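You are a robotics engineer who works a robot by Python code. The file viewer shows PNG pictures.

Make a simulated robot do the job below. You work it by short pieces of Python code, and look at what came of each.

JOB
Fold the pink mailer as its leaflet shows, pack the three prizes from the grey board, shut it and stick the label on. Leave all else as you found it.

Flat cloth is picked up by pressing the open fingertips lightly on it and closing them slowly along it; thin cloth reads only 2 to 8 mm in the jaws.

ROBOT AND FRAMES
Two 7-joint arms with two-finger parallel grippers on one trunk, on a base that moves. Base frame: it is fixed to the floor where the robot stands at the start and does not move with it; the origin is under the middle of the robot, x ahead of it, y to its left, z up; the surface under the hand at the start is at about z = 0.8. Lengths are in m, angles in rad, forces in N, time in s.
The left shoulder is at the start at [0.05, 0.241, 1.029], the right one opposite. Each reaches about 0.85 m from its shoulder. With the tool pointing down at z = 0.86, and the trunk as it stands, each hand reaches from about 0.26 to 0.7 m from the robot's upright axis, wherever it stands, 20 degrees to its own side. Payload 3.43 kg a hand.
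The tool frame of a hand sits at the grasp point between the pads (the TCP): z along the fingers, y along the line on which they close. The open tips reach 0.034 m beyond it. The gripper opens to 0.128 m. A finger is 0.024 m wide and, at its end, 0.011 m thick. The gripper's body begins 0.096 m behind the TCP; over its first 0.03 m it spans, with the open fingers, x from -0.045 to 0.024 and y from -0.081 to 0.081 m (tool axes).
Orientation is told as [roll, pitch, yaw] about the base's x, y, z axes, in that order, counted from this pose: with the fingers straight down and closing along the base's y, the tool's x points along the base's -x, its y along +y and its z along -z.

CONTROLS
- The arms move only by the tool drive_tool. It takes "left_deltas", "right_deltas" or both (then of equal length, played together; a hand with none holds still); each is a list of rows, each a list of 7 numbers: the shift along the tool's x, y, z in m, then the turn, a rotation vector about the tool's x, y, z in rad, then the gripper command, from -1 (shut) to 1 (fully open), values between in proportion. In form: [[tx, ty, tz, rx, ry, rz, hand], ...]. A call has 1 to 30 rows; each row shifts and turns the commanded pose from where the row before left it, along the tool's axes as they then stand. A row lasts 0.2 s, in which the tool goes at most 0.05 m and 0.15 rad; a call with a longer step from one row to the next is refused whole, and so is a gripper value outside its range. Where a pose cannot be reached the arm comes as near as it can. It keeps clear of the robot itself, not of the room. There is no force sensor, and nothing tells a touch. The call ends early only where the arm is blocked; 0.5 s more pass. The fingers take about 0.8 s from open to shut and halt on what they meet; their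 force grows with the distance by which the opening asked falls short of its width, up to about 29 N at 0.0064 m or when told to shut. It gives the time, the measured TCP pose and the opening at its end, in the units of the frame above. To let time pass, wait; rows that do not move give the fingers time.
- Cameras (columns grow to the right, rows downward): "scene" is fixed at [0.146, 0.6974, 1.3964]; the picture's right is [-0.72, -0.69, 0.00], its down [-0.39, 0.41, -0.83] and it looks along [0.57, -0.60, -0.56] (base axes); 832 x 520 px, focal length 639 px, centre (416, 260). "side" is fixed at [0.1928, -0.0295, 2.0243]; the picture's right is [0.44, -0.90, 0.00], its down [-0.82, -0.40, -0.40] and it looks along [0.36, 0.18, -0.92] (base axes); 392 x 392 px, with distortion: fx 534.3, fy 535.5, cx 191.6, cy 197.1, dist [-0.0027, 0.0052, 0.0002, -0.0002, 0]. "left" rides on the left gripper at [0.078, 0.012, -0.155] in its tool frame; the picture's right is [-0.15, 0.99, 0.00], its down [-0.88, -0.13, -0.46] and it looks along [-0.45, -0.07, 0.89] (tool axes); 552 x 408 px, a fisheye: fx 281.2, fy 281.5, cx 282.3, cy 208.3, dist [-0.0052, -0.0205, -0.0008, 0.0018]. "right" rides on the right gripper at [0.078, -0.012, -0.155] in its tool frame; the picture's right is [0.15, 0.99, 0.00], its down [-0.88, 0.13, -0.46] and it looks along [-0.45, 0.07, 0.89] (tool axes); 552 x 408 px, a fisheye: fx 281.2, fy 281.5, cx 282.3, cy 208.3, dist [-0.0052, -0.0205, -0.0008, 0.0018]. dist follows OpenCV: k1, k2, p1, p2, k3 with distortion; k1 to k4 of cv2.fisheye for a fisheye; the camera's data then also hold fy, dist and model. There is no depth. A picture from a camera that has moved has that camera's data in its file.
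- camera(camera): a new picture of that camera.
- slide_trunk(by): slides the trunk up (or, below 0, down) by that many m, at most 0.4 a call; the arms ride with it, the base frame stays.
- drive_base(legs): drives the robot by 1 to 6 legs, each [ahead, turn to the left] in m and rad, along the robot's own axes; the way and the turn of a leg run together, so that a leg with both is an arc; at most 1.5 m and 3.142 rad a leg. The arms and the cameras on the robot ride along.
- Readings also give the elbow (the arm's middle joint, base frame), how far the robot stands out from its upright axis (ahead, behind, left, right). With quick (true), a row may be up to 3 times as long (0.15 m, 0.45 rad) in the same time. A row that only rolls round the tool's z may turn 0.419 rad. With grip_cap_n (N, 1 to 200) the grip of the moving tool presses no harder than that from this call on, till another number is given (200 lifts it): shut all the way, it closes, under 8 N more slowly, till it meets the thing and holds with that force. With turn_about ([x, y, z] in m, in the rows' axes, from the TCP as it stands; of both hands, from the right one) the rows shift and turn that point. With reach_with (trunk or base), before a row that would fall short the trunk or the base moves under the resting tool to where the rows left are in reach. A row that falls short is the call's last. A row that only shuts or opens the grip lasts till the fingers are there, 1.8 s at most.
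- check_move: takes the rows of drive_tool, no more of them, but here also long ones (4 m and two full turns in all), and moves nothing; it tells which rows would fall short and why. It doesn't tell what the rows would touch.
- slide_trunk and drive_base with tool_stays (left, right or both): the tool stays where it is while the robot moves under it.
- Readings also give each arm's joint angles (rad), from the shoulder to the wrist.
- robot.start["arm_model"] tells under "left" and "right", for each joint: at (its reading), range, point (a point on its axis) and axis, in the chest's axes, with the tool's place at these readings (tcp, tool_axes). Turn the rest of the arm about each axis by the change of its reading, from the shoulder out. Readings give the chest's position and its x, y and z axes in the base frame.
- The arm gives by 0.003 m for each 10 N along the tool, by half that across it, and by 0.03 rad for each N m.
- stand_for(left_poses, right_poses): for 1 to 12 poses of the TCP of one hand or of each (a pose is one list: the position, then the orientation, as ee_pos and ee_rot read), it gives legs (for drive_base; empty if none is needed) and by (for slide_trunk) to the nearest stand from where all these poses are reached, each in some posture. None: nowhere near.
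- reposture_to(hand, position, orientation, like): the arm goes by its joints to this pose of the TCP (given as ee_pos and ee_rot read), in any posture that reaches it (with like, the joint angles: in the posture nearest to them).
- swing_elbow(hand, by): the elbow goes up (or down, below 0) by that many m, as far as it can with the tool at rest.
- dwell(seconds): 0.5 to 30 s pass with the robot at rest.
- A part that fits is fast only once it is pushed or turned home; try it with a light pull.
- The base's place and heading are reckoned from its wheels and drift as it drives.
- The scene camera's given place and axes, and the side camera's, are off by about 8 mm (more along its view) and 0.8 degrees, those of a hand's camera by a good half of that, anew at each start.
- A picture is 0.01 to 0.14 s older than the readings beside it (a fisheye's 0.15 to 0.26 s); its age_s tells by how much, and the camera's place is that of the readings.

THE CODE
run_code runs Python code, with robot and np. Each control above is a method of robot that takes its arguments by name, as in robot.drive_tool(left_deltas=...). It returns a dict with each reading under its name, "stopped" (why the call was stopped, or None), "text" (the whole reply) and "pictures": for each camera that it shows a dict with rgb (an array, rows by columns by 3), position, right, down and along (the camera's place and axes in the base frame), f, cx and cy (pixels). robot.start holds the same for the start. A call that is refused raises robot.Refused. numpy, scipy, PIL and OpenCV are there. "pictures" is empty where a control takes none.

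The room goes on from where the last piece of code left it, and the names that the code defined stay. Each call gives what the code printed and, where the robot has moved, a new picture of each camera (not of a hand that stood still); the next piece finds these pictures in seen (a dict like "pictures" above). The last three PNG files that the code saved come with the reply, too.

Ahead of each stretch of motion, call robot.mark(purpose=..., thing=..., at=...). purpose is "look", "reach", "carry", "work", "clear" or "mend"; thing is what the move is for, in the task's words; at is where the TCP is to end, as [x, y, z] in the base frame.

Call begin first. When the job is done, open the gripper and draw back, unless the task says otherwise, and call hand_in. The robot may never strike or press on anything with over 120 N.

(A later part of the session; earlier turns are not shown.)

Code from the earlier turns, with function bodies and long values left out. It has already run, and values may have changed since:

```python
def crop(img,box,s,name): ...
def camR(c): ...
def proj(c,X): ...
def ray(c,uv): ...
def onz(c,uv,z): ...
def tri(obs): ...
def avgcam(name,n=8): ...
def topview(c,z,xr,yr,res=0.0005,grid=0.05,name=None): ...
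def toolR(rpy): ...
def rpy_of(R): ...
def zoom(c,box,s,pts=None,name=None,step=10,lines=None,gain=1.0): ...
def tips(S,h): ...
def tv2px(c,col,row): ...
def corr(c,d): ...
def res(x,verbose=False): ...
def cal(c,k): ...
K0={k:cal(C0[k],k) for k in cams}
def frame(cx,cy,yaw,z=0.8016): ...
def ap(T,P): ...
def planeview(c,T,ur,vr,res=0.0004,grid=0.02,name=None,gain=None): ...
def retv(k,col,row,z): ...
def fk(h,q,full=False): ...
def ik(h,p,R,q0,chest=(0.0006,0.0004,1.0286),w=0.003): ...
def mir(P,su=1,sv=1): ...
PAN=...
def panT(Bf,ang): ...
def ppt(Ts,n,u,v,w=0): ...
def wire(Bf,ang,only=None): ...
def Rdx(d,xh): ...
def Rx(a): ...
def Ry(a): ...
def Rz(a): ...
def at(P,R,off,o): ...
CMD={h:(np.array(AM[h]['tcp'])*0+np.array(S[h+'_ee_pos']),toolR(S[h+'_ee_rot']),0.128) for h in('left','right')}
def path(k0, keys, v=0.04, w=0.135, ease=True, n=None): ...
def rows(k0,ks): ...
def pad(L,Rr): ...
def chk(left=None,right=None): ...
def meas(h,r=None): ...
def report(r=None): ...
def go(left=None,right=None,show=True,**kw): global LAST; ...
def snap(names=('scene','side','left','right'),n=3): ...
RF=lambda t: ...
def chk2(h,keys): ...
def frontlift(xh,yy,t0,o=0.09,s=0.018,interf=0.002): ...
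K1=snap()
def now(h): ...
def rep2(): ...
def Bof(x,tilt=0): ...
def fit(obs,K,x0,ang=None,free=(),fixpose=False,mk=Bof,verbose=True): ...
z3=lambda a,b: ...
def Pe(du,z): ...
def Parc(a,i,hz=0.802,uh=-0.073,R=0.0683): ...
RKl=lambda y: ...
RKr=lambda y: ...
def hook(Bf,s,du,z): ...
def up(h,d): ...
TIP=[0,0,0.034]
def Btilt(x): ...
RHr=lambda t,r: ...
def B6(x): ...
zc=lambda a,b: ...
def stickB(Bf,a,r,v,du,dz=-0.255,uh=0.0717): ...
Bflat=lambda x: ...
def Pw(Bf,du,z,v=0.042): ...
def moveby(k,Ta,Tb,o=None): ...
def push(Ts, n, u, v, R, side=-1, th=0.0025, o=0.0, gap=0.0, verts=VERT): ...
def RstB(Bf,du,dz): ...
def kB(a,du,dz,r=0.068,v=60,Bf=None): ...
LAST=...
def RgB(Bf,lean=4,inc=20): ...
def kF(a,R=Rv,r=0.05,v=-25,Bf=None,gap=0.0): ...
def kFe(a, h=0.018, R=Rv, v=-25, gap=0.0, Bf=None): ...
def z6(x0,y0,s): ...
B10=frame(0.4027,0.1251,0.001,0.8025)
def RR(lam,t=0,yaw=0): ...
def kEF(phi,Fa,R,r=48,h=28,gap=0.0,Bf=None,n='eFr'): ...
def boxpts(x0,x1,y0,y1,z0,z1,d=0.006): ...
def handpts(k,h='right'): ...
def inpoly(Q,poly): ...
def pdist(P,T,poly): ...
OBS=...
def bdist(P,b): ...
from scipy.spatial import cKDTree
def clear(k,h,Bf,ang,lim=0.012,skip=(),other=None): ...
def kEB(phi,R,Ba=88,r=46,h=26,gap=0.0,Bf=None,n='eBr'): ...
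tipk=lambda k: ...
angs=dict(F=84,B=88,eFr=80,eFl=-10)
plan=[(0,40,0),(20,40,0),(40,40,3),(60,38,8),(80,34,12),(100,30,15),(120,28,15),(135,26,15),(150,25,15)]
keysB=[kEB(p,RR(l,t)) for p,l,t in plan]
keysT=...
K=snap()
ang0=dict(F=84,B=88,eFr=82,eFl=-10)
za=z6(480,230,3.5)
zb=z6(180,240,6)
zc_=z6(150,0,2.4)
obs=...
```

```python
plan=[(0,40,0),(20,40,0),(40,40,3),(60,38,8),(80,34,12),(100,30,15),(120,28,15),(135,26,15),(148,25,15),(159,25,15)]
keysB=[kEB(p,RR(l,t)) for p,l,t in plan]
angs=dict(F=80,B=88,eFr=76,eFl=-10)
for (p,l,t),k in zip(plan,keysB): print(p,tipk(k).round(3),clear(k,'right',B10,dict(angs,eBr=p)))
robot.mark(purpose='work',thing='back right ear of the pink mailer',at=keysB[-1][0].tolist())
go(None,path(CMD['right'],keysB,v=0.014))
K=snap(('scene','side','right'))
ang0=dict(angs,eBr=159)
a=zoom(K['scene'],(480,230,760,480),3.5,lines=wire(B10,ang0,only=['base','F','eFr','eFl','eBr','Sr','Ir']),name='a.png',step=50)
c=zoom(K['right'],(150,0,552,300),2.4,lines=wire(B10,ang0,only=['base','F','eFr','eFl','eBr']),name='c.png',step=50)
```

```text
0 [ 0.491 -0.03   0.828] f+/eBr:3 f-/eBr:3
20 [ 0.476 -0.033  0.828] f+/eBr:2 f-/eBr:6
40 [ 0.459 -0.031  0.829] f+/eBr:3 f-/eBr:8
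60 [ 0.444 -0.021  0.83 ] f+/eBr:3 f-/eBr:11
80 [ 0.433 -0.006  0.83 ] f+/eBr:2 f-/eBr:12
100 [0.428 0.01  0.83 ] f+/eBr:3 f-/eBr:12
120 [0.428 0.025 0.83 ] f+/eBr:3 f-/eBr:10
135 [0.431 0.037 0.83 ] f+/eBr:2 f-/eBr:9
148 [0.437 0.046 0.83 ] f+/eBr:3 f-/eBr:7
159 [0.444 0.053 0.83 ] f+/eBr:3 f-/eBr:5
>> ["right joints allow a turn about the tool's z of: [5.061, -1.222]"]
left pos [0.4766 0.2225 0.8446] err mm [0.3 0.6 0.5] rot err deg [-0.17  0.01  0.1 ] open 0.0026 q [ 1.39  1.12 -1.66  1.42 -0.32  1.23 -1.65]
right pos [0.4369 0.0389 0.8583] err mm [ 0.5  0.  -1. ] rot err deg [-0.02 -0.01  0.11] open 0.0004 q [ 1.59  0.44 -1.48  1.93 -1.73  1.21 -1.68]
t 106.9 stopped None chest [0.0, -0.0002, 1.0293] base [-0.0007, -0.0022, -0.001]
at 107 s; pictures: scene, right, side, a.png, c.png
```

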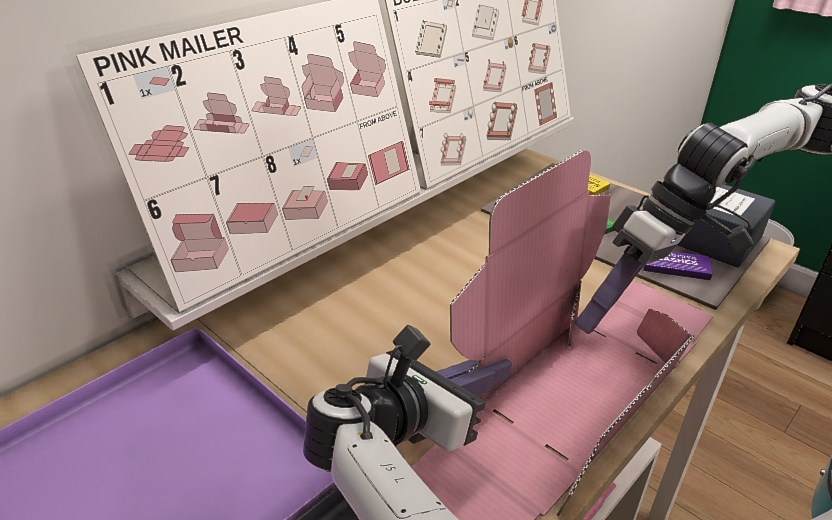

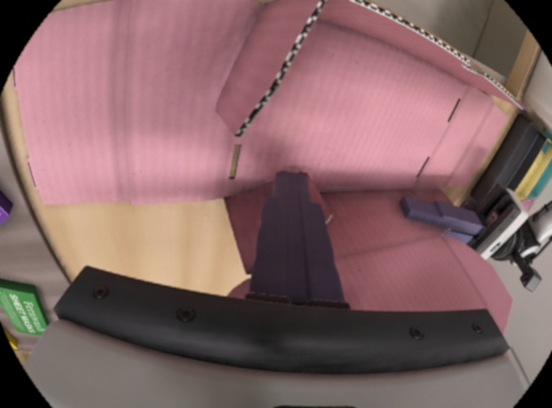

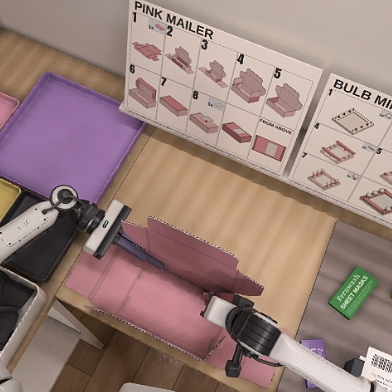

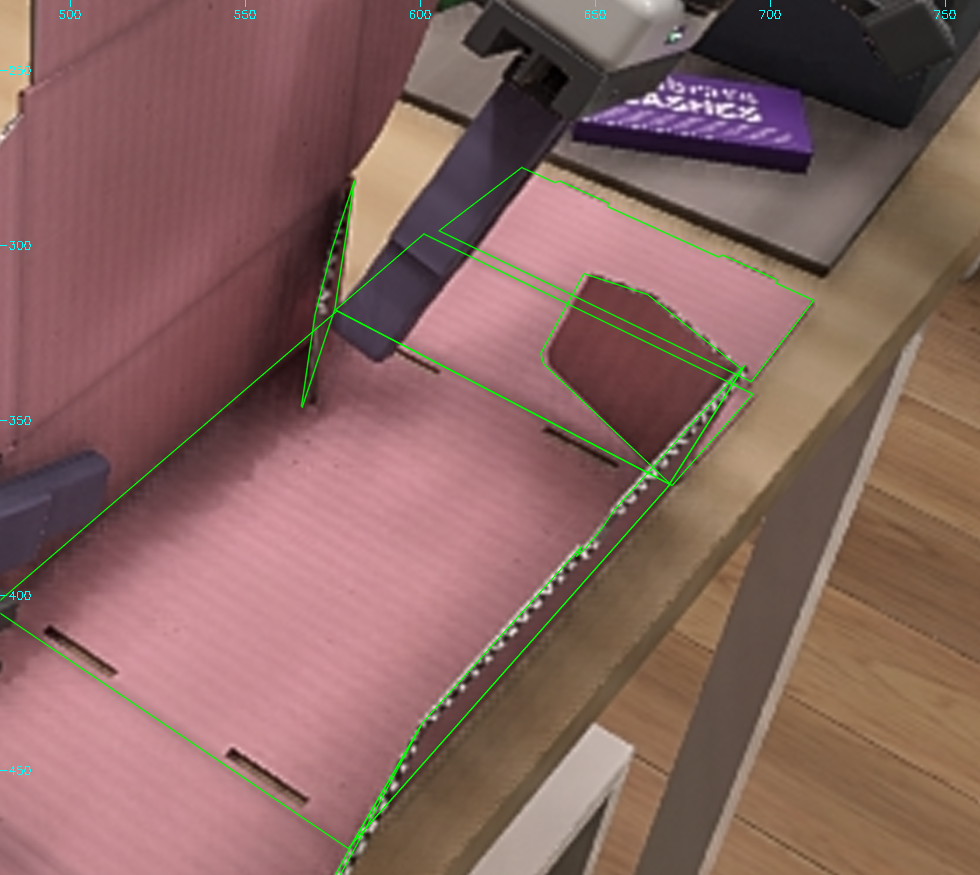

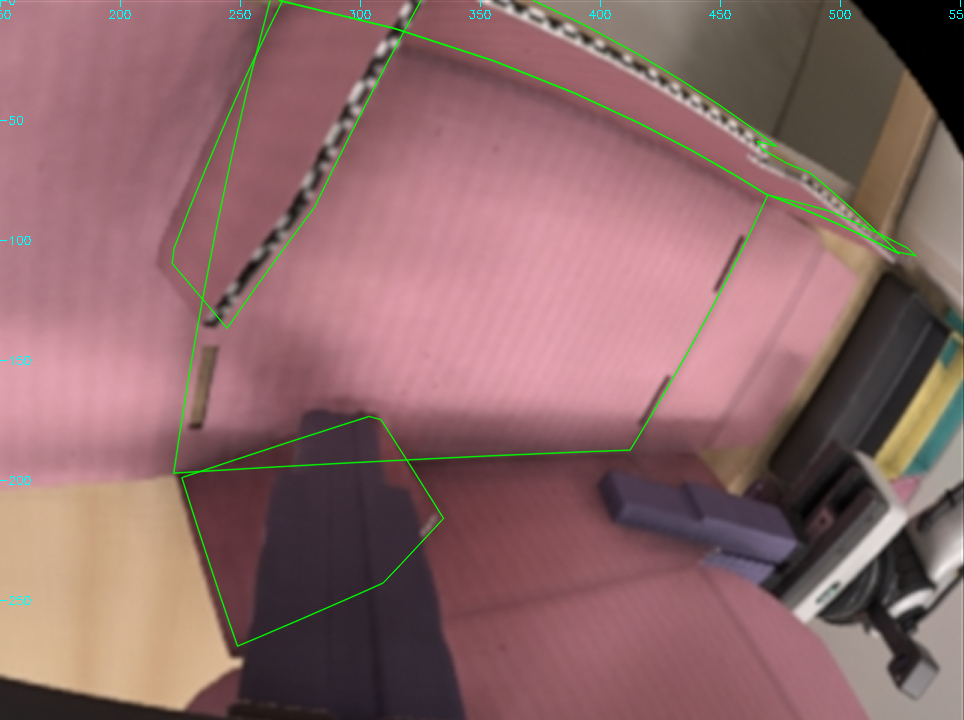

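```python
a=zoom(K1['scene'],(630,160,800,300),6,name='a.png',step=10,gain=1.5)
b=zoom(K0['side'],(280,250,392,392),6.5,name='b.png',step=10,gain=1.3)
c=zoom(K1['scene'],(500,150,660,260),6,name='c.png',step=10)
```

```text
at 107 s; pictures: a.png, b.png, c.png
```

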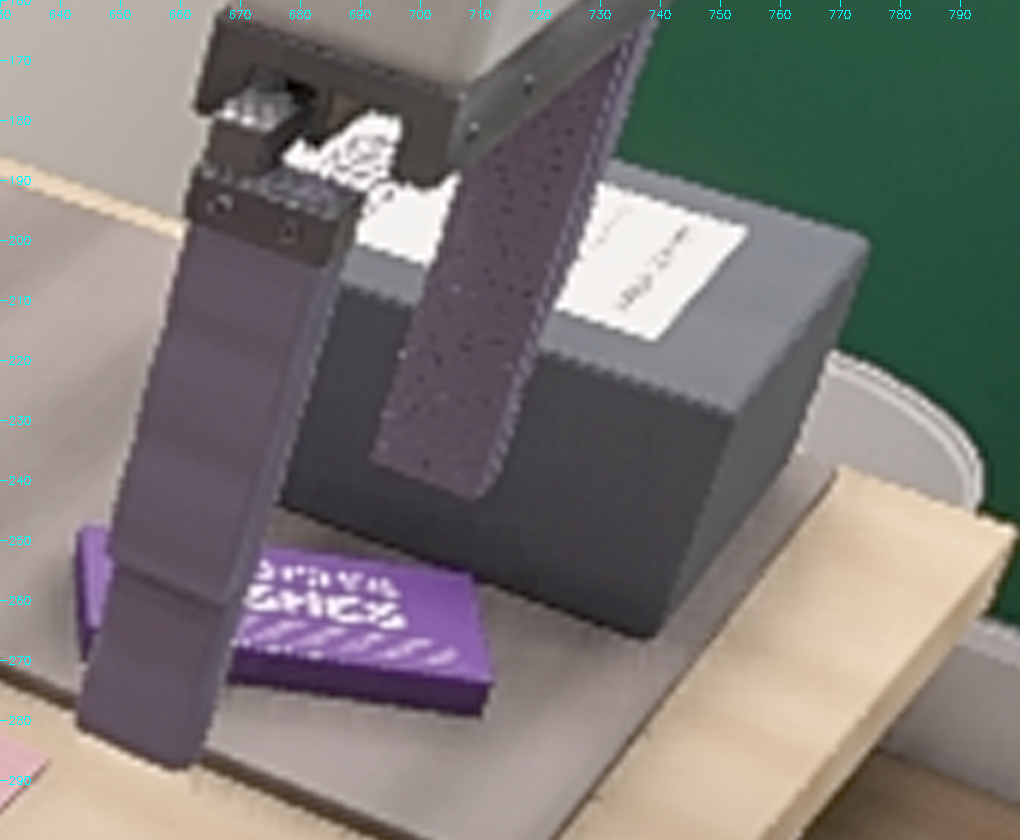

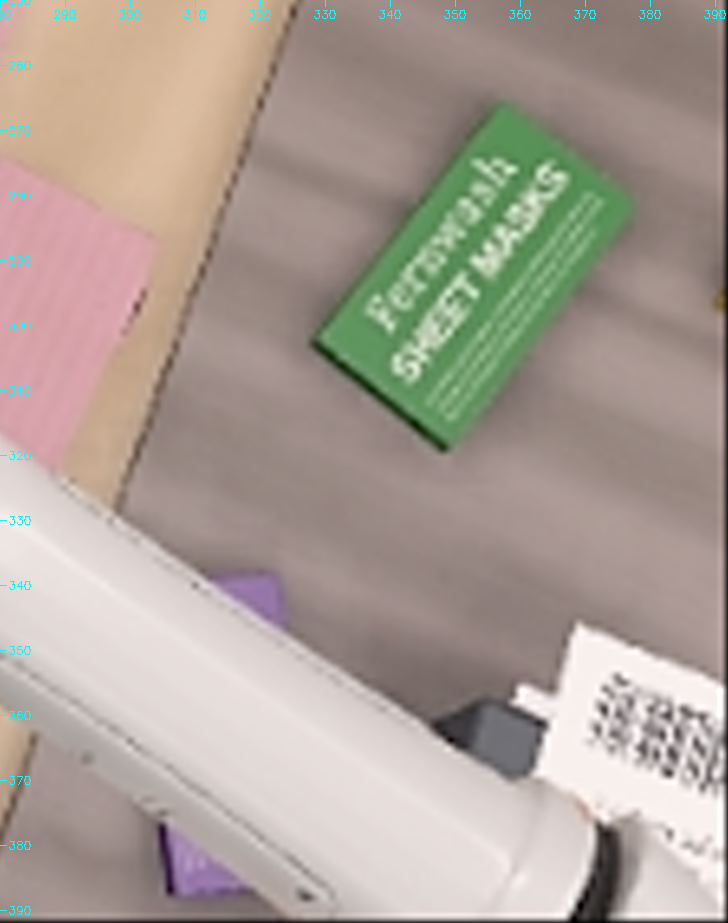

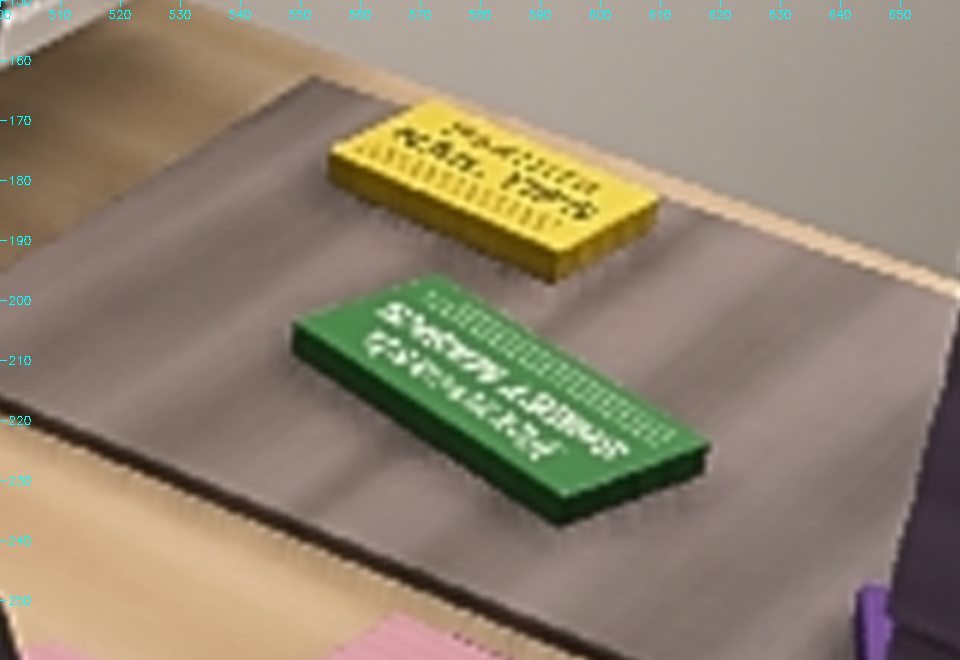

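```python
za=z6(630,160,6); zb=z6(280,250,6.5); zc_=z6(500,150,6)
S=K1['scene']
print('disp bottom',[onz(S,za(*p),0.806).round(4) for p in [(283,505),(655,637),(800,450)]])
for z in (0.875,0.88,0.885,0.89): print(z,[onz(S,za(*p),z).round(4) for p in [(738,413),(868,240)]], 'label',[onz(S,za(*p),z).round(4) for p in [(657,338),(747,230)]])
# green
G=[((293,322),(503,100)),((436,275),(636,205)),((710,447),(450,447)),((565,497),(316,340))]
for s,d in G: print('green',tri([(S,zc_(*s)),(K0['side'],zb(*d))]))
print('green bottom',[onz(S,zc_(*p),0.806).round(4) for p in [(293,352),(562,526),(705,471)]])
print('yellow bottom',[onz(S,zc_(*p),0.806).round(4) for p in [(329,183),(555,283),(657,226)]])
for z in (0.819,0.822): print('yellow top',z,[onz(S,zc_(*p),z).round(4) for p in [(329,152),(558,250),(660,197),(432,100)]])
```

```text
disp bottom [array([[ 0.4557, -0.2674,  0.806 ]]), array([[ 0.3562, -0.2759,  0.806 ]]), array([[ 0.3624, -0.3984,  0.806 ]])]
0.875 [array([[ 0.3563, -0.2782,  0.875 ]]), array([[ 0.3645, -0.3953,  0.875 ]])] label [array([[ 0.3858, -0.3013,  0.875 ]]), array([[ 0.3906, -0.3776,  0.875 ]])]
0.88 [array([[ 0.3544, -0.2689,  0.88  ]]), array([[ 0.3625, -0.3849,  0.88  ]])] label [array([[ 0.3836, -0.2918,  0.88  ]]), array([[ 0.3883, -0.3673,  0.88  ]])]
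0.885 [array([[ 0.3525, -0.2596,  0.885 ]]), array([[ 0.3605, -0.3745,  0.885 ]])] label [array([[ 0.3814, -0.2823,  0.885 ]]), array([[ 0.3861, -0.3571,  0.885 ]])]
0.89 [array([[ 0.3506, -0.2503,  0.89  ]]), array([[ 0.3585, -0.364 ,  0.89  ]])] label [array([[ 0.3792, -0.2728,  0.89  ]]), array([[ 0.3838, -0.3468,  0.89  ]])]
green (array([ 0.6759903 , -0.21261939,  0.81774171]), [array([0., 0.]), array([ 0., -0.])])
green (array([ 0.6605104 , -0.26735052,  0.81802361]), [array([0.1, 0. ]), array([ 0. , -0.1])])
green (array([ 0.5508335 , -0.2372247 ,  0.81705379]), [array([-0.2, -0.1]), array([-0. ,  0.2])])
green (array([ 0.56525724, -0.18271597,  0.8182126 ]), [array([0., 0.]), array([ 0., -0.])])
green bottom [array([[ 0.6762, -0.2156,  0.806 ]]), array([[ 0.5665, -0.1871,  0.806 ]]), array([[ 0.5523, -0.2419,  0.806 ]])]
yellow bottom [array([[ 0.7298, -0.3158,  0.806 ]]), array([[ 0.6418, -0.309 ,  0.806 ]]), array([[ 0.638 , -0.3649,  0.806 ]])]
yellow top 0.819 [array([[ 0.7292, -0.3118,  0.819 ]]), array([[ 0.6414, -0.3061,  0.819 ]]), array([[ 0.6366, -0.3596,  0.819 ]]), array([[ 0.7257, -0.3675,  0.819 ]])]
yellow top 0.822 [array([[ 0.7262, -0.3066,  0.822 ]]), array([[ 0.6389, -0.3009,  0.822 ]]), array([[ 0.6341, -0.3541,  0.822 ]]), array([[ 0.7228, -0.362 ,  0.822 ]])]
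at 107 s; pictures: none, as the robot has not moved
```

```python
OBS['disp']=(0.354,0.465,-0.40,-0.268,0.8,0.878); OBS['label']=(0.385,0.51,-0.38,-0.288,0.87,0.88)
B10=frame(0.4024,0.1247,-0.003,0.8025)
def kV(v,z,lam,w=0,ref='C',u=15,t=6,Bf=None,side='r'):
    # pose by a fingertip edge in the box's section (mm): C back edge of inner finger, Q its pad edge, O pad edge of the outer finger
    Bf=B10 if Bf is None else Bf; s=-1 if side=='r' else 1
    R=Bf[:3,:3]@RR(-s*lam,t); o=w/1000
    offy={'C':o/2+0.011,'Q':o/2,'O':-o/2}[ref]*(-s)
    return at(ap(Bf,np.array([u,s*v,z])/1000),R,[0,offy,0.034],o)
def lifted(Bf,dz,tilt=0):
    T=Bf.copy(); M=np.eye(4); p=np.array([0.0717,0,0]); M[:3,:3]=Ry(-tilt); M[:3,3]=p-M[:3,:3]@p; T=T@M; T[2,3]+=dz; return T
angs=dict(F=80,B=88,eFr=76,eFl=-10,eBr=83)
keysR=[kEB(135,RR(26,15)),kEB(110,RR(28,15)),kEB(86,RR(30,12)),kV(170,52,30,u=18,t=8),kV(230,82,30),kV(268,78,30)]
Rp=path(CMD['right'],keysR,v=0.022)
n=len(Rp); n0=int(n*0.45)
Lp=[CMD['left']]*n0+path(CMD['left'],[up('left',[0,0,0.06])],n=n-n0)
for l,r in zip(Lp,Rp):
    dz=l[0][2]-CMD['left'][0][2]; print(round(dz,3),tipk(r).round(3),clear(r,'right',lifted(B10,dz),angs))
chk(Lp,Rp)
print('insertion')
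for v,z,lam in [(268,78,30),(266,55,30),(258,38,34),(240,24,40),(222,17,45)]:
    print(v,z,lam,clear(kV(v,z,lam),'right',lifted(B10,0.06,12),dict(angs,B=76),lim=0.015))
```

```text
0.0 [0.435 0.044 0.83 ] f-/eBr:0
0.0 [0.428 0.027 0.83 ] f+/eBr:0 f-/eBr:0
0.0 [0.428 0.008 0.83 ] f+/eBr:0 f-/eBr:1
0.0 [ 0.429 -0.012  0.831] f+/eBr:10
0.0 [ 0.425 -0.031  0.838] 
0.006 [ 0.421 -0.05   0.847] 
0.016 [ 0.42  -0.068  0.856] 
0.026 [ 0.418 -0.086  0.868] 
0.036 [ 0.418 -0.105  0.877] 
0.046 [ 0.417 -0.124  0.879] 
0.056 [ 0.417 -0.144  0.877] 
0.06 [ 0.417 -0.153  0.875] 
12 rows: every row is in reach
insertion
268 78 30 
266 55 30 f+/Ir:11
258 38 34 f+/Ir:7 f-/purple:9
240 24 40 f+/Ir:3 f-/Ir:14 f-/table:10 f-/board:9 f-/purple:13 body/disp:-6 body/label:4
222 17 45 f+/Ir:0 f+/table:10 f-/Ir:8 f-/table:2 f-/purple:11 body/disp:-10 body/label:1
at 107 s; pictures: scene, side
```

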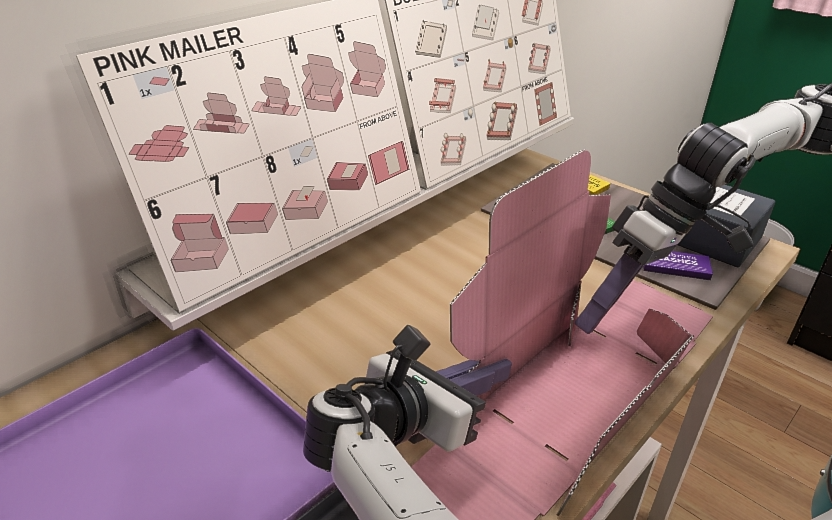

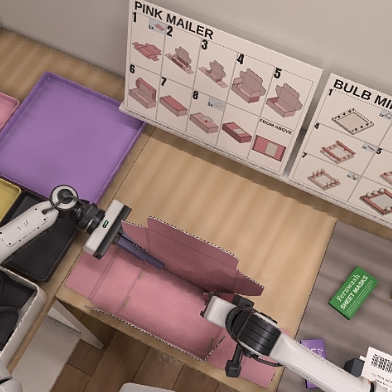

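```python
for v,z,lam in [(270,100,30),(266,78,32),(256,62,36),(243,53,40),(232,48,42)]:
    print(v,z,lam,clear(kV(v,z,lam),'right',lifted(B10,0.085,12),dict(angs,B=76),lim=0.02))
keysR=[kEB(135,RR(26,15)),kEB(110,RR(28,15)),kEB(86,RR(30,12)),kV(165,58,30,u=18,t=8),kV(225,100,30),kV(268,100,30),kV(272,86,31)]
Rp=path(CMD['right'],keysR,v=0.02)
n=len(Rp); n0=5
L_hold=CMD['left']
Lp=[CMD['left']]*n0+path(CMD['left'],[up('left',[0,0,0.085])],n=n-n0)
for l,r in zip(Lp,Rp):
    dz=l[0][2]-CMD['left'][0][2]; print(round(dz,3),tipk(r).round(3),clear(r,'right',lifted(B10,dz),angs))
r=chk(Lp,Rp)
if 'every row' in r['text']:
    robot.mark(purpose='reach',thing='right side flap of the pink mailer',at=keysR[-1][0].tolist())
    go(Lp,Rp)
    K=snap()
    Bl=lifted(B10,0.085,12); ang0=dict(angs,B=76)
    a=zoom(K['scene'],(430,130,800,500),2.7,lines=wire(Bl,ang0),name='a.png',step=50)
    c=zoom(K['right'],(100,0,552,300),2.2,lines=wire(Bl,ang0,only=['base','F','eFr','Sr','Ir','eBr']),name='c.png',step=50)
```

```text
270 100 30 
266 78 32 f+/Ir:10 f-/Ir:18
256 62 36 f+/Ir:7 f-/Ir:17
243 53 40 f+/Ir:3 f-/Ir:14 body/disp:15
232 48 42 f+/Ir:0 f-/Ir:10 body/disp:7
0.0 [0.436 0.045 0.83 ] f-/eBr:0
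0.0 [0.428 0.029 0.83 ] f+/eBr:2 f-/eBr:0
0.0 [0.427 0.011 0.83 ] f+/eBr:0 f-/eBr:0
0.0 [ 0.429 -0.007  0.831] f+/eBr:6
0.0 [ 0.426 -0.024  0.838] 
0.006 [ 0.422 -0.041  0.849] 
0.017 [ 0.42  -0.057  0.86 ] 
0.028 [ 0.419 -0.072  0.874] 
0.038 [ 0.418 -0.088  0.888] 
0.049 [ 0.417 -0.104  0.896] 
0.06 [ 0.417 -0.123  0.897] 
0.07 [ 0.417 -0.145  0.897] 
0.081 [ 0.417 -0.155  0.892] 
0.085 [ 0.417 -0.157  0.883] 
14 rows: every row is in reach
>> ["left joints allow a turn about the tool's z of: [1.571, -4.712]", "right joints allow a turn about the tool's z of: [5.411, -0.698]"]
left pos [0.476  0.2219 0.9305] err mm [-0.3 -0.   1.4] rot err deg [ 0.04 -0.19 -0.  ] open 0.0026 q [ 1.53  1.17 -1.58  1.48 -0.36  1.28 -1.44]
right pos [ 0.4136 -0.174   0.9104] err mm [-0.4  0.3 -1.4] rot err deg [-0.23 -0.24 -0.14] open 0.0004 q [ 1.54  1.12 -1.25  2.04 -1.21  1.34 -2.24]
t 110.8 stopped None chest [-0.0002, -0.0002, 1.0306] base [-0.0007, -0.0022, -0.001]
at 111 s; pictures: scene, right, left, side, a.png, c.png
```

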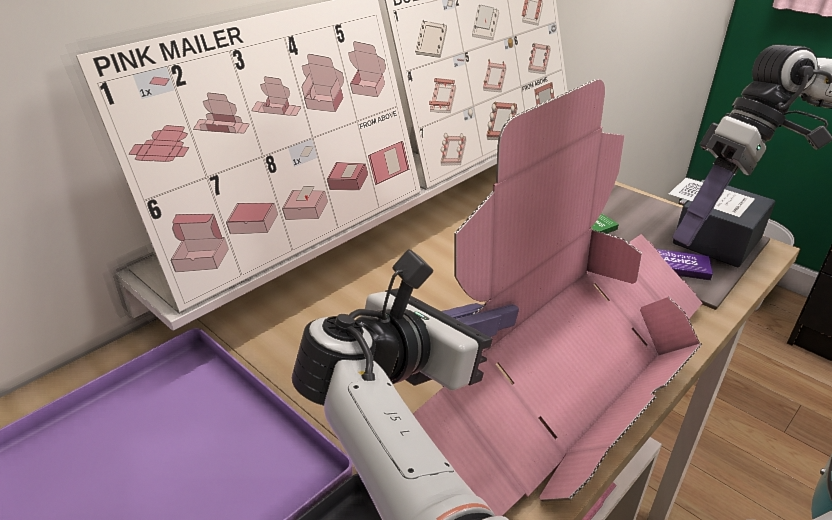

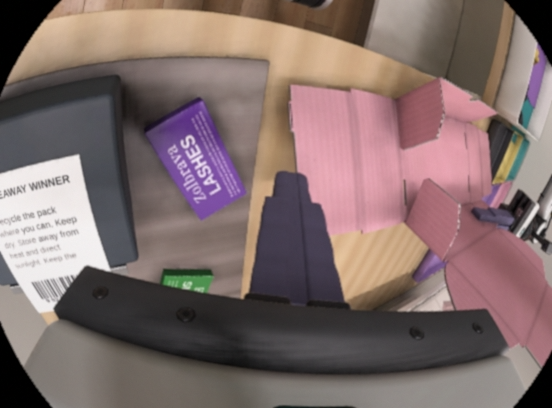

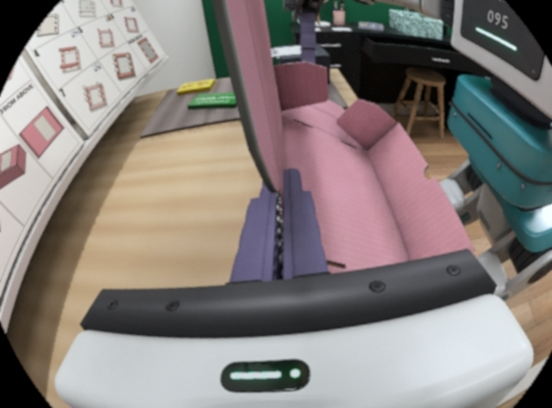

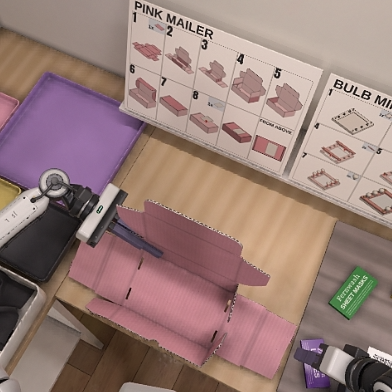

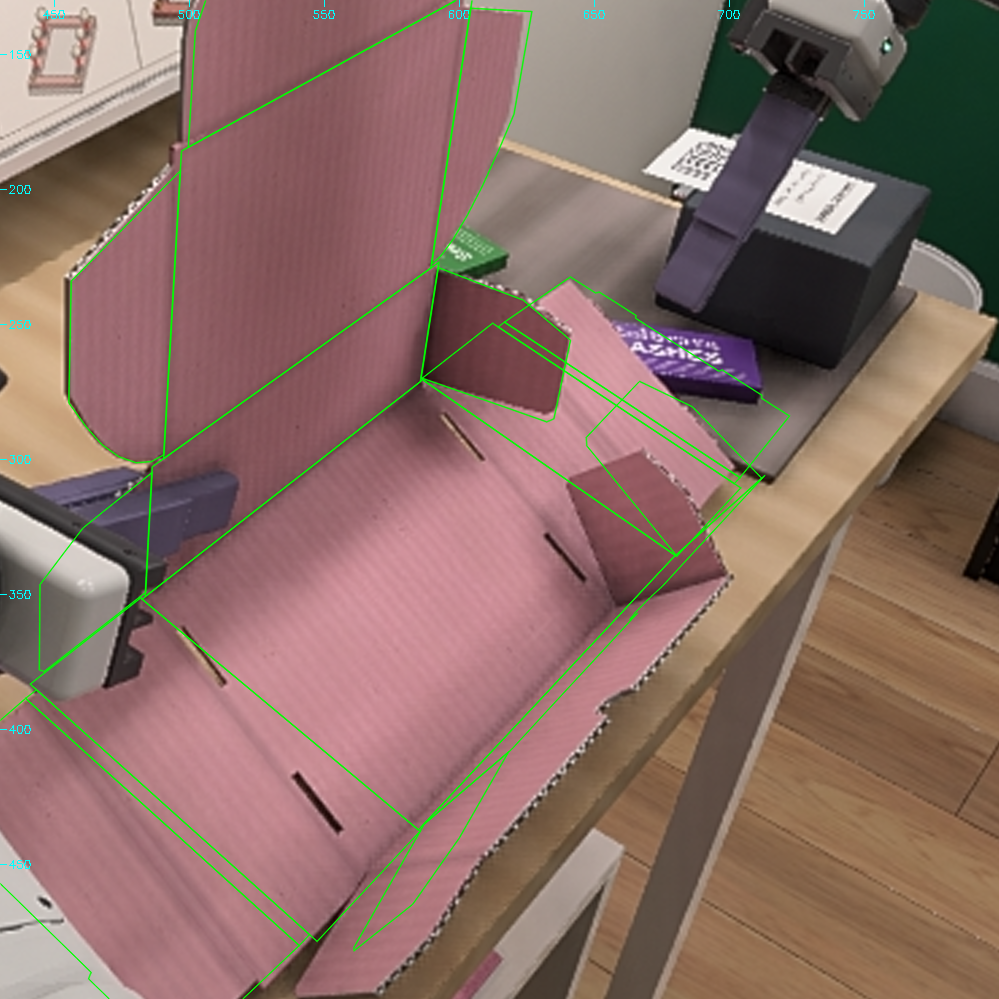

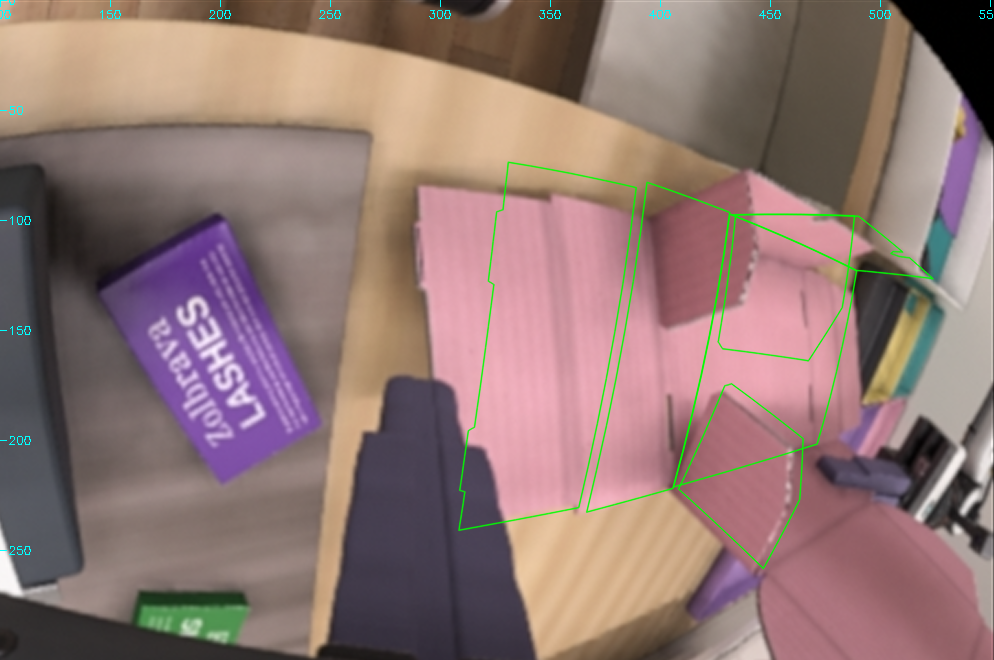

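```python
za=z6(430,130,2.7); zr=z6(100,0,2.2)
obs=[('scene','base',50,106.2,za(181,628)),('scene','base',25,106.2,za(225,684)),('scene','base',-25,106.2,za(295,773)),('scene','base',-50,106.2,za(341,830)),
('scene','base',50,-106.2,za(443,413)),('scene','base',25,-106.2,za(483,460)),('scene','base',-25,-106.2,za(546,534)),('scene','base',-50,-106.2,za(585,580)),
('scene','Ir',66,-254.5,za(571,281)),('scene','Ir',-66,-254.5,za(735,462)),('right','Ir',-66,-254.5,zr(419,186)),('right','Sr',-72.5,-181.5,zr(553,194)),('right','Sr',72.5,-181.5,zr(590,508)),
('right','base',71.7,-111.5,zr(672,489)),('scene','F',-140,-109.3,za(728,577)),('right','F',-140,-109.3,zr(750,172)),
('scene','eFr',-122,-177,za(643,451)),('scene','eFr',-75,-176,za(568,482)),('right','eFr',-122,-177,zr(745,306)),('right','eFr',-75,-176,zr(665,327)),
('scene','eBr',122,-177,za(571,335)),('scene','eBr',75,-176,za(555,416)),('right','eBr',122,-177,zr(790,447)),('right','eBr',75,-176,zr(718,390)),('scene','B',141,-109.3,za(437,266)),('scene','B',141,109.3,za(152,466))]
def mkL(x): return lifted(frame(x[0],x[1],x[2],0.8025),x[3],x[4]*100)
x,a=fit(obs,K,[0.4024,0.1247,0,0.085,0.3],dict(F=80,B=58,eFr=76,eBr=83,Sr=0),free=('F','B','eFr','eBr','Sr'),mk=mkL)
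Bl=mkL(x); angL=dict(a,eFl=-10); Ts=panT(Bl,angL)
for u in (66,55,45,35,15,-66): print(u,ppt(Ts,'Ir',u,-254.5).round(4))
print(ppt(Ts,'base',-71.7,0))
```

```text
pose [0.4027 0.1229 0.0007 0.0834 0.3181] {'F': np.float64(79.9), 'B': np.float64(55.4), 'eFr': np.float64(73.6), 'eBr': np.float64(78.4), 'Sr': np.float64(0.6)} res [1.0, 2.4, -1.4, -0.8, 0.9, 1.9, -1.7, -1.0, 0.8, 1.9, -1.7, -0.9, 0.0, 1.2, -1.7, -0.9, -0.9, -1.2, -0.3, 1.3, 0.8, -0.9, 0.6, -0.4, -2.3, 1.3, -1.0, -0.9, 1.6, -0.2, 0.1, -1.8, -0.6, -0.8, -0.9, -1.0, -0.4, -1.2, -0.3, 0.4, 0.5, -0.8, -0.2, -0.6, 1.1, -1.2, -0.0, -1.4, -0.2, -1.4, 0.1, 0.3]
66 [ 0.4688 -0.1315  0.8843]
55 [ 0.4595 -0.1315  0.8785]
45 [ 0.451  -0.1315  0.8732]
35 [ 0.4425 -0.1315  0.8679]
15 [ 0.4255 -0.1315  0.8574]
-66 [ 0.3566 -0.1316  0.8147]
[0.35248668 0.12289929 0.81031666]
at 111 s; pictures: none, as the robot has not moved
```

```python
Bl2=Bl.copy(); Bl2[2,3]+=0.015
keysI=[kV(270,76,33,u=38),kV(261,63,37,u=48),kV(248,54,40,u=50),kV(238,51,40,u=50)]
Rp1=path(CMD['right'],keysI,v=0.016)
Lp1=path(CMD['left'],[up('left',[0,0,0.015])],n=3); Lp1=Lp1+[Lp1[-1]]*(len(Rp1)-3)
for l,r in zip(Lp1,Rp1):
    Bq=Bl.copy(); Bq[2,3]+=l[0][2]-CMD['left'][0][2]; print(tipk(r).round(3),clear(r,'right',Bq,angL,lim=0.015))
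Lp2=[];Rp2=[]
for lift in (92,80,66,52,38,25,14,6,1.5,0):
    h=77*(1-lift/100)**1.15; ve=113+np.sqrt(145.5**2-h**2)
    Lp2.append((L_hold[0]+[0,0,lift/1000],L_hold[1],0.0)); Rp2.append(kV(ve-21.2,51,40+3*(1-lift/100),u=50))
    print(lift,round(ve),clear(Rp2[-1],'right',lifted(B10,lift/1000),dict(angs,Sr=np.rad2deg(np.arcsin(h/145.5))),lim=0.015))
r=chk(Lp1+Lp2,Rp1+Rp2)
```

```text
[ 0.426 -0.156  0.88 ] 
[ 0.438 -0.155  0.874] f+/Ir:12
[ 0.447 -0.15   0.865] f+/Ir:11
[ 0.451 -0.141  0.855] f+/Ir:10
[ 0.452 -0.128  0.848] f+/Ir:5 body/disp:15
[ 0.452 -0.122  0.846] f+/Ir:1 f-/Ir:12 body/disp:13
92 258 f+/Ir:6 body/disp:13
80 258 f+/Ir:4 body/disp:12
66 257 f+/Ir:2 body/disp:11
52 255 f+/Ir:1 body/disp:10
38 252 f+/Ir:2 body/disp:11
25 248 f+/Ir:4 body/disp:13
14 243 f+/Ir:4
6 240 f+/Ir:4 f-/Ir:15
1.5 237 f+/Ir:3 f-/Ir:14
0 236 f+/Ir:3 f-/Ir:14
16 rows: every row is in reach
at 111 s; pictures: scene, side
```

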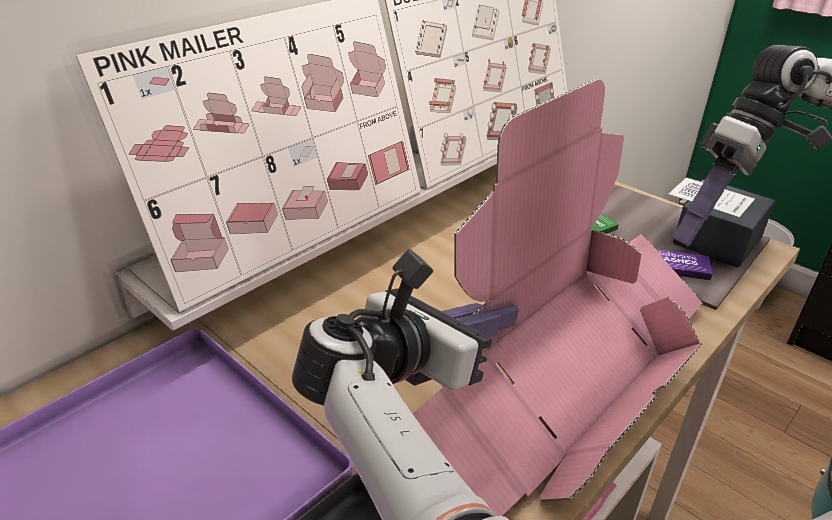

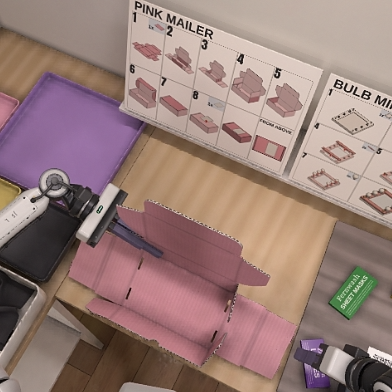

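```python
robot.mark(purpose='work',thing='right side wall of the pink mailer',at=Rp2[-1][0].tolist())
go(Lp1+Lp2,Rp1+Rp2)
K=snap()
angs=dict(F=80,B=87,eFr=74,eBr=78,eFl=-10,Sr=32)
a=zoom(K['scene'],(480,200,760,480),3.5,lines=wire(B10,angs,only=['base','F','eFr','eFl','eBr','Sr','Pr','Ir']),name='a.png',step=50)
c=zoom(K['right'],(150,0,552,300),2.4,lines=wire(B10,angs,only=['base','F','eFr','Sr','Ir','eBr']),name='c.png',step=50)
```

```text
>> ["left joints allow a turn about the tool's z of: [1.396, -4.887]", "right joints allow a turn about the tool's z of: [5.934, -0.524]"]
left pos [0.4759 0.2206 0.8451] err mm [-0.4 -1.3  1. ] rot err deg [-0.48  0.1  -0.63] open 0.0026 q [ 1.37  1.12 -1.63  1.41 -0.33  1.24 -1.65]
right pos [ 0.4512 -0.1195  0.871 ] err mm [1.4 2.4 0.2] rot err deg [-0.48 -0.07 -0.17] open 0.0004 q [ 1.4   1.03 -1.32  1.92 -1.18  1.08 -2.39]
t 114.3 stopped None chest [-0.0003, -0.0003, 1.0303] base [-0.0007, -0.0022, -0.001]
at 114 s; pictures: scene, right, left, side, a.png, c.png
```

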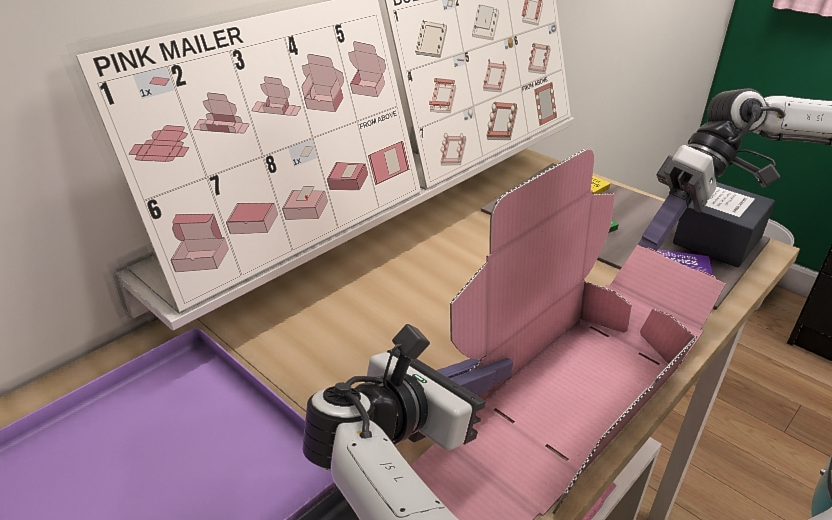

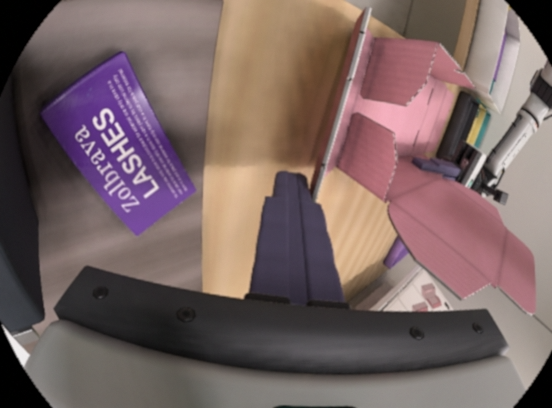

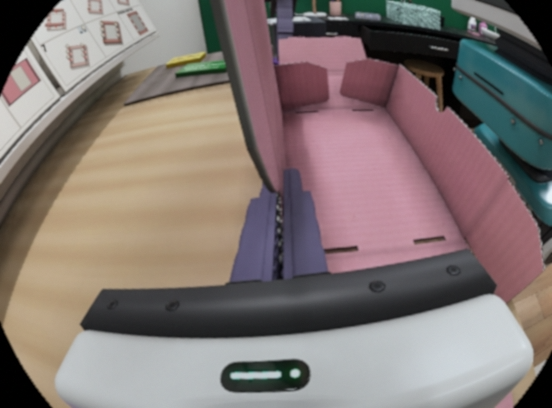

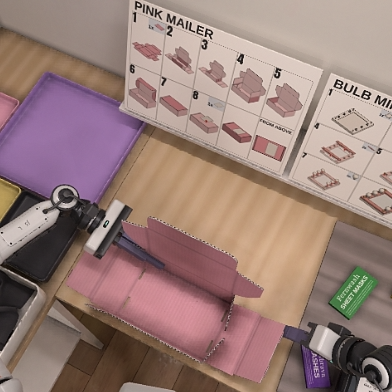

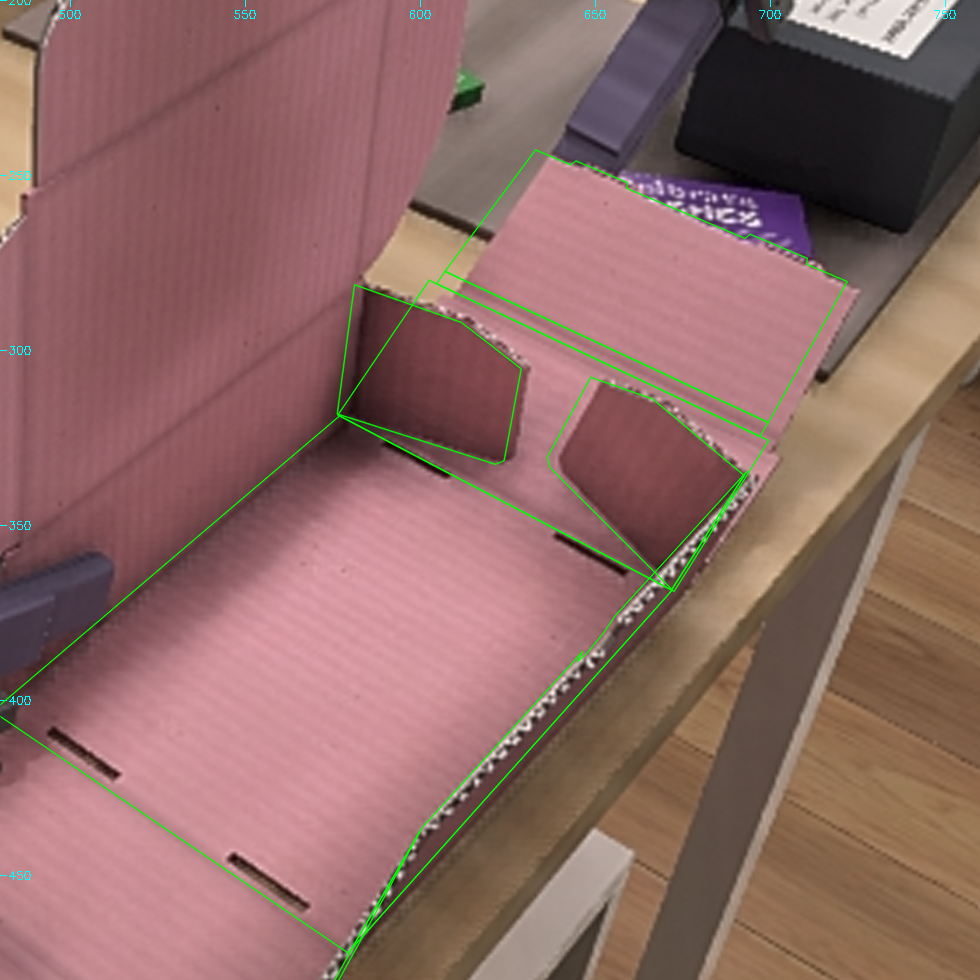

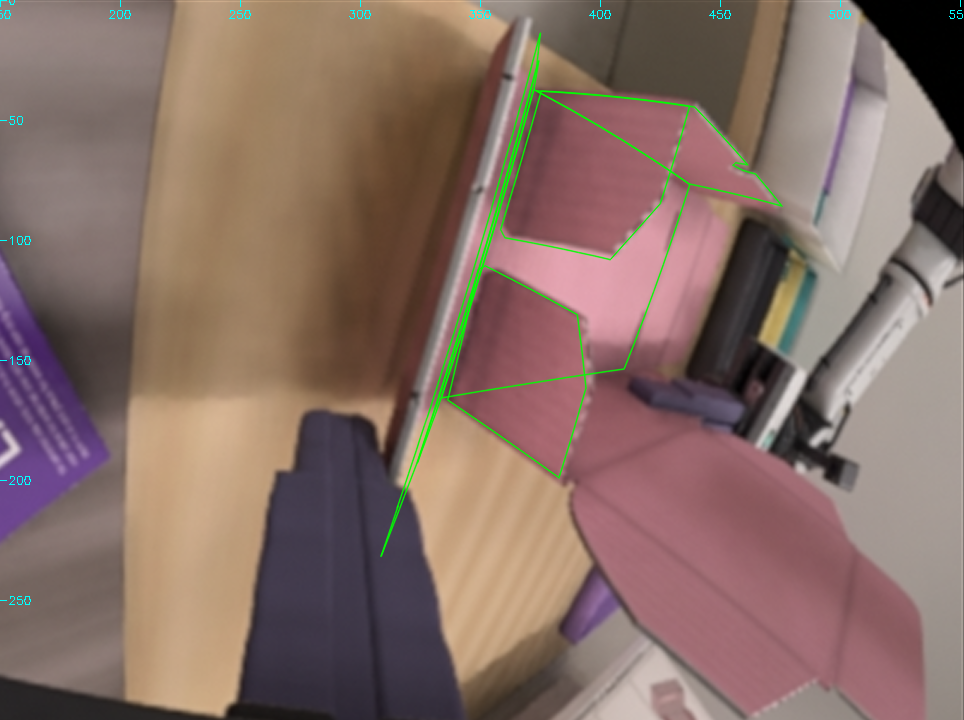

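```python
za=z6(480,200,3.5); zr=z6(150,0,2.4)
obs=[('scene','base',50,106.2,za(50,731)),('scene','base',25,106.2,za(119,776)),('scene','base',-25,106.2,za(230,855)),('scene','base',-50,106.2,za(309,907)),
('scene','base',50,-106.2,za(383,443)),('scene','base',25,-106.2,za(449,476)),('scene','base',-25,-106.2,za(555,534)),('scene','base',-50,-106.2,za(627,572)),
('scene','Ir',66,-254.5,za(549,157)),('scene','Ir',-66,-254.5,za(858,291)),('scene','Sr',-72.5,-181.5,za(778,459)),('right','Ir',-66,-254.5,zr(526,18)),
('scene','F',-140,-109.3,za(752,478)),('right','F',-140,-109.3,zr(695,104)),('scene','F',-140,109.3,za(426,830)),
('scene','eFr',-122,-177,za(602,381)),('scene','eFr',-75,-176,za(558,458)),('right','eFr',-122,-177,zr(612,252)),
('scene','eBr',122,-177,za(529,369)),('scene','eBr',75,-176,za(513,463)),('right','eBr',122,-177,zr(585,316)),('scene','B',141,-109.3,za(362,285)),('right','B',141,-109.3,zr(566,483))]
x,a=fit(obs,K,[0.40,0.1247,0.8025,0,0,-0.01],dict(F=80,B=87,eFr=76,eBr=80,Sr=28,Ir=5),free=('F','B','eFr','eBr','Sr','Ir'),mk=B6)
x,a=fit(obs,K,[0.40,0.1247,-0.01],dict(F=80,B=87,eFr=76,eBr=80,Sr=28,Ir=5),free=('F','B','eFr','eBr','Sr','Ir'),mk=Bflat)
B11=Bflat(x); ang11=dict(a,eFl=-10)
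Ts=panT(B11,ang11); print(ppt(Ts,'Ir',50,-254.5), tips(LAST,'right').round(4))
```

```text
pose [ 0.4005  0.1232  0.8027 -0.0055 -0.0074 -0.0109] {'F': np.float64(80.4), 'B': np.float64(85.6), 'eFr': np.float64(73.0), 'eBr': np.float64(79.3), 'Sr': np.float64(21.5), 'Ir': np.float64(19.0)} res [1.8, 0.9, -1.3, -0.5, 2.0, 1.1, -2.0, -0.9, 1.3, 0.5, -1.8, -0.4, 0.9, 0.8, -2.3, -0.7, -1.0, -0.1, -0.5, 0.3, -0.3, -0.3, 0.3, -2.0, 0.7, -1.2, 0.3, -1.2, -0.3, 0.1, -0.3, -1.0, -0.1, 1.2, -0.3, -0.5, -0.5, -0.8, -1.3, -0.2, -0.2, -1.4, -0.2, -2.8, 0.0, -0.8]
pose [ 0.4004  0.1234 -0.0122] {'F': np.float64(79.9), 'B': np.float64(85.5), 'eFr': np.float64(73.3), 'eBr': np.float64(79.0), 'Sr': np.float64(22.8), 'Ir': np.float64(17.1)} res [1.7, 0.9, -1.4, -0.6, 1.9, 0.9, -2.0, -1.3, 1.2, 1.2, -1.9, 0.2, 0.9, 1.3, -2.3, -0.3, -1.2, 0.4, -0.7, 0.2, -0.3, -0.5, 0.3, -1.8, 0.9, -0.9, 0.2, -1.5, -0.0, -0.6, -0.2, -0.7, -0.2, 1.5, -0.3, -0.7, -0.7, -0.6, -1.2, 0.1, -0.9, -1.4, -0.6, -2.2, -1.0, -0.9]
[ 0.44758533 -0.1103087   0.87468577] [[ 0.442  -0.0963  0.8449]
 [ 0.4659 -0.0964  0.8475]
 [ 0.4413 -0.0882  0.8523]
 [ 0.4651 -0.0883  0.8549]
 [ 0.442  -0.0966  0.8447]
 [ 0.4659 -0.0967  0.8472]
 [ 0.4428 -0.1047  0.8373]
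 [ 0.4667 -0.1049  0.8398]]
at 114 s; pictures: none, as the robot has not moved
```

```python
B10=B11
kA=[kV(200,63,44,0,u=49),kV(188,76,45,0,u=44),kV(174,84,48,12,u=38),kV(159,90,51,26,u=32),kV(142,95,53,40,u=26),kV(124,98,55,40,u=21),kV(104,99,55,40,u=18),kV(113.2,57,55,40,'O',u=18)]
st=[(30,22),(36,25),(45,25),(54,26),(64,28),(74,32),(84,38),(90,48)]
for k,(th,g) in zip(kA,st): print(tipk(k).round(3),clear(k,'right',B10,dict(ang11,Sr=th,Pr=g/2,Ir=g/2),lim=0.015))
Rp=path(CMD['right'],kA,v=0.012)
print([round(k[2]*1000,1) for k in Rp])
r=chk(None,Rp)
```

```text
[ 0.448 -0.085  0.858] f+/Ir:3 f-/Ir:14
[ 0.443 -0.073  0.871] f+/Ir:0 f-/Ir:9
[ 0.437 -0.062  0.874] f+/Ir:0
[ 0.432 -0.051  0.874] f+/Ir:1
[ 0.427 -0.038  0.873] f+/Ir:1
[ 0.422 -0.019  0.875] f+/Pr:14 f+/Ir:0
[0.42  0.001 0.876] f+/Pr:15 f+/Ir:0 f-/eBr:11
[0.415 0.021 0.876] f+/Ir:0 f-/eBr:0 f-/Sr:2 f-/Pr:11
[0.0, 0.0, 0.0, 6.9, 22.3, 37.1, 40.0, 40.0, 40.0, 40.0, 40.0, 40.0]
12 rows: every row is in reach
at 114 s; pictures: scene, side
```

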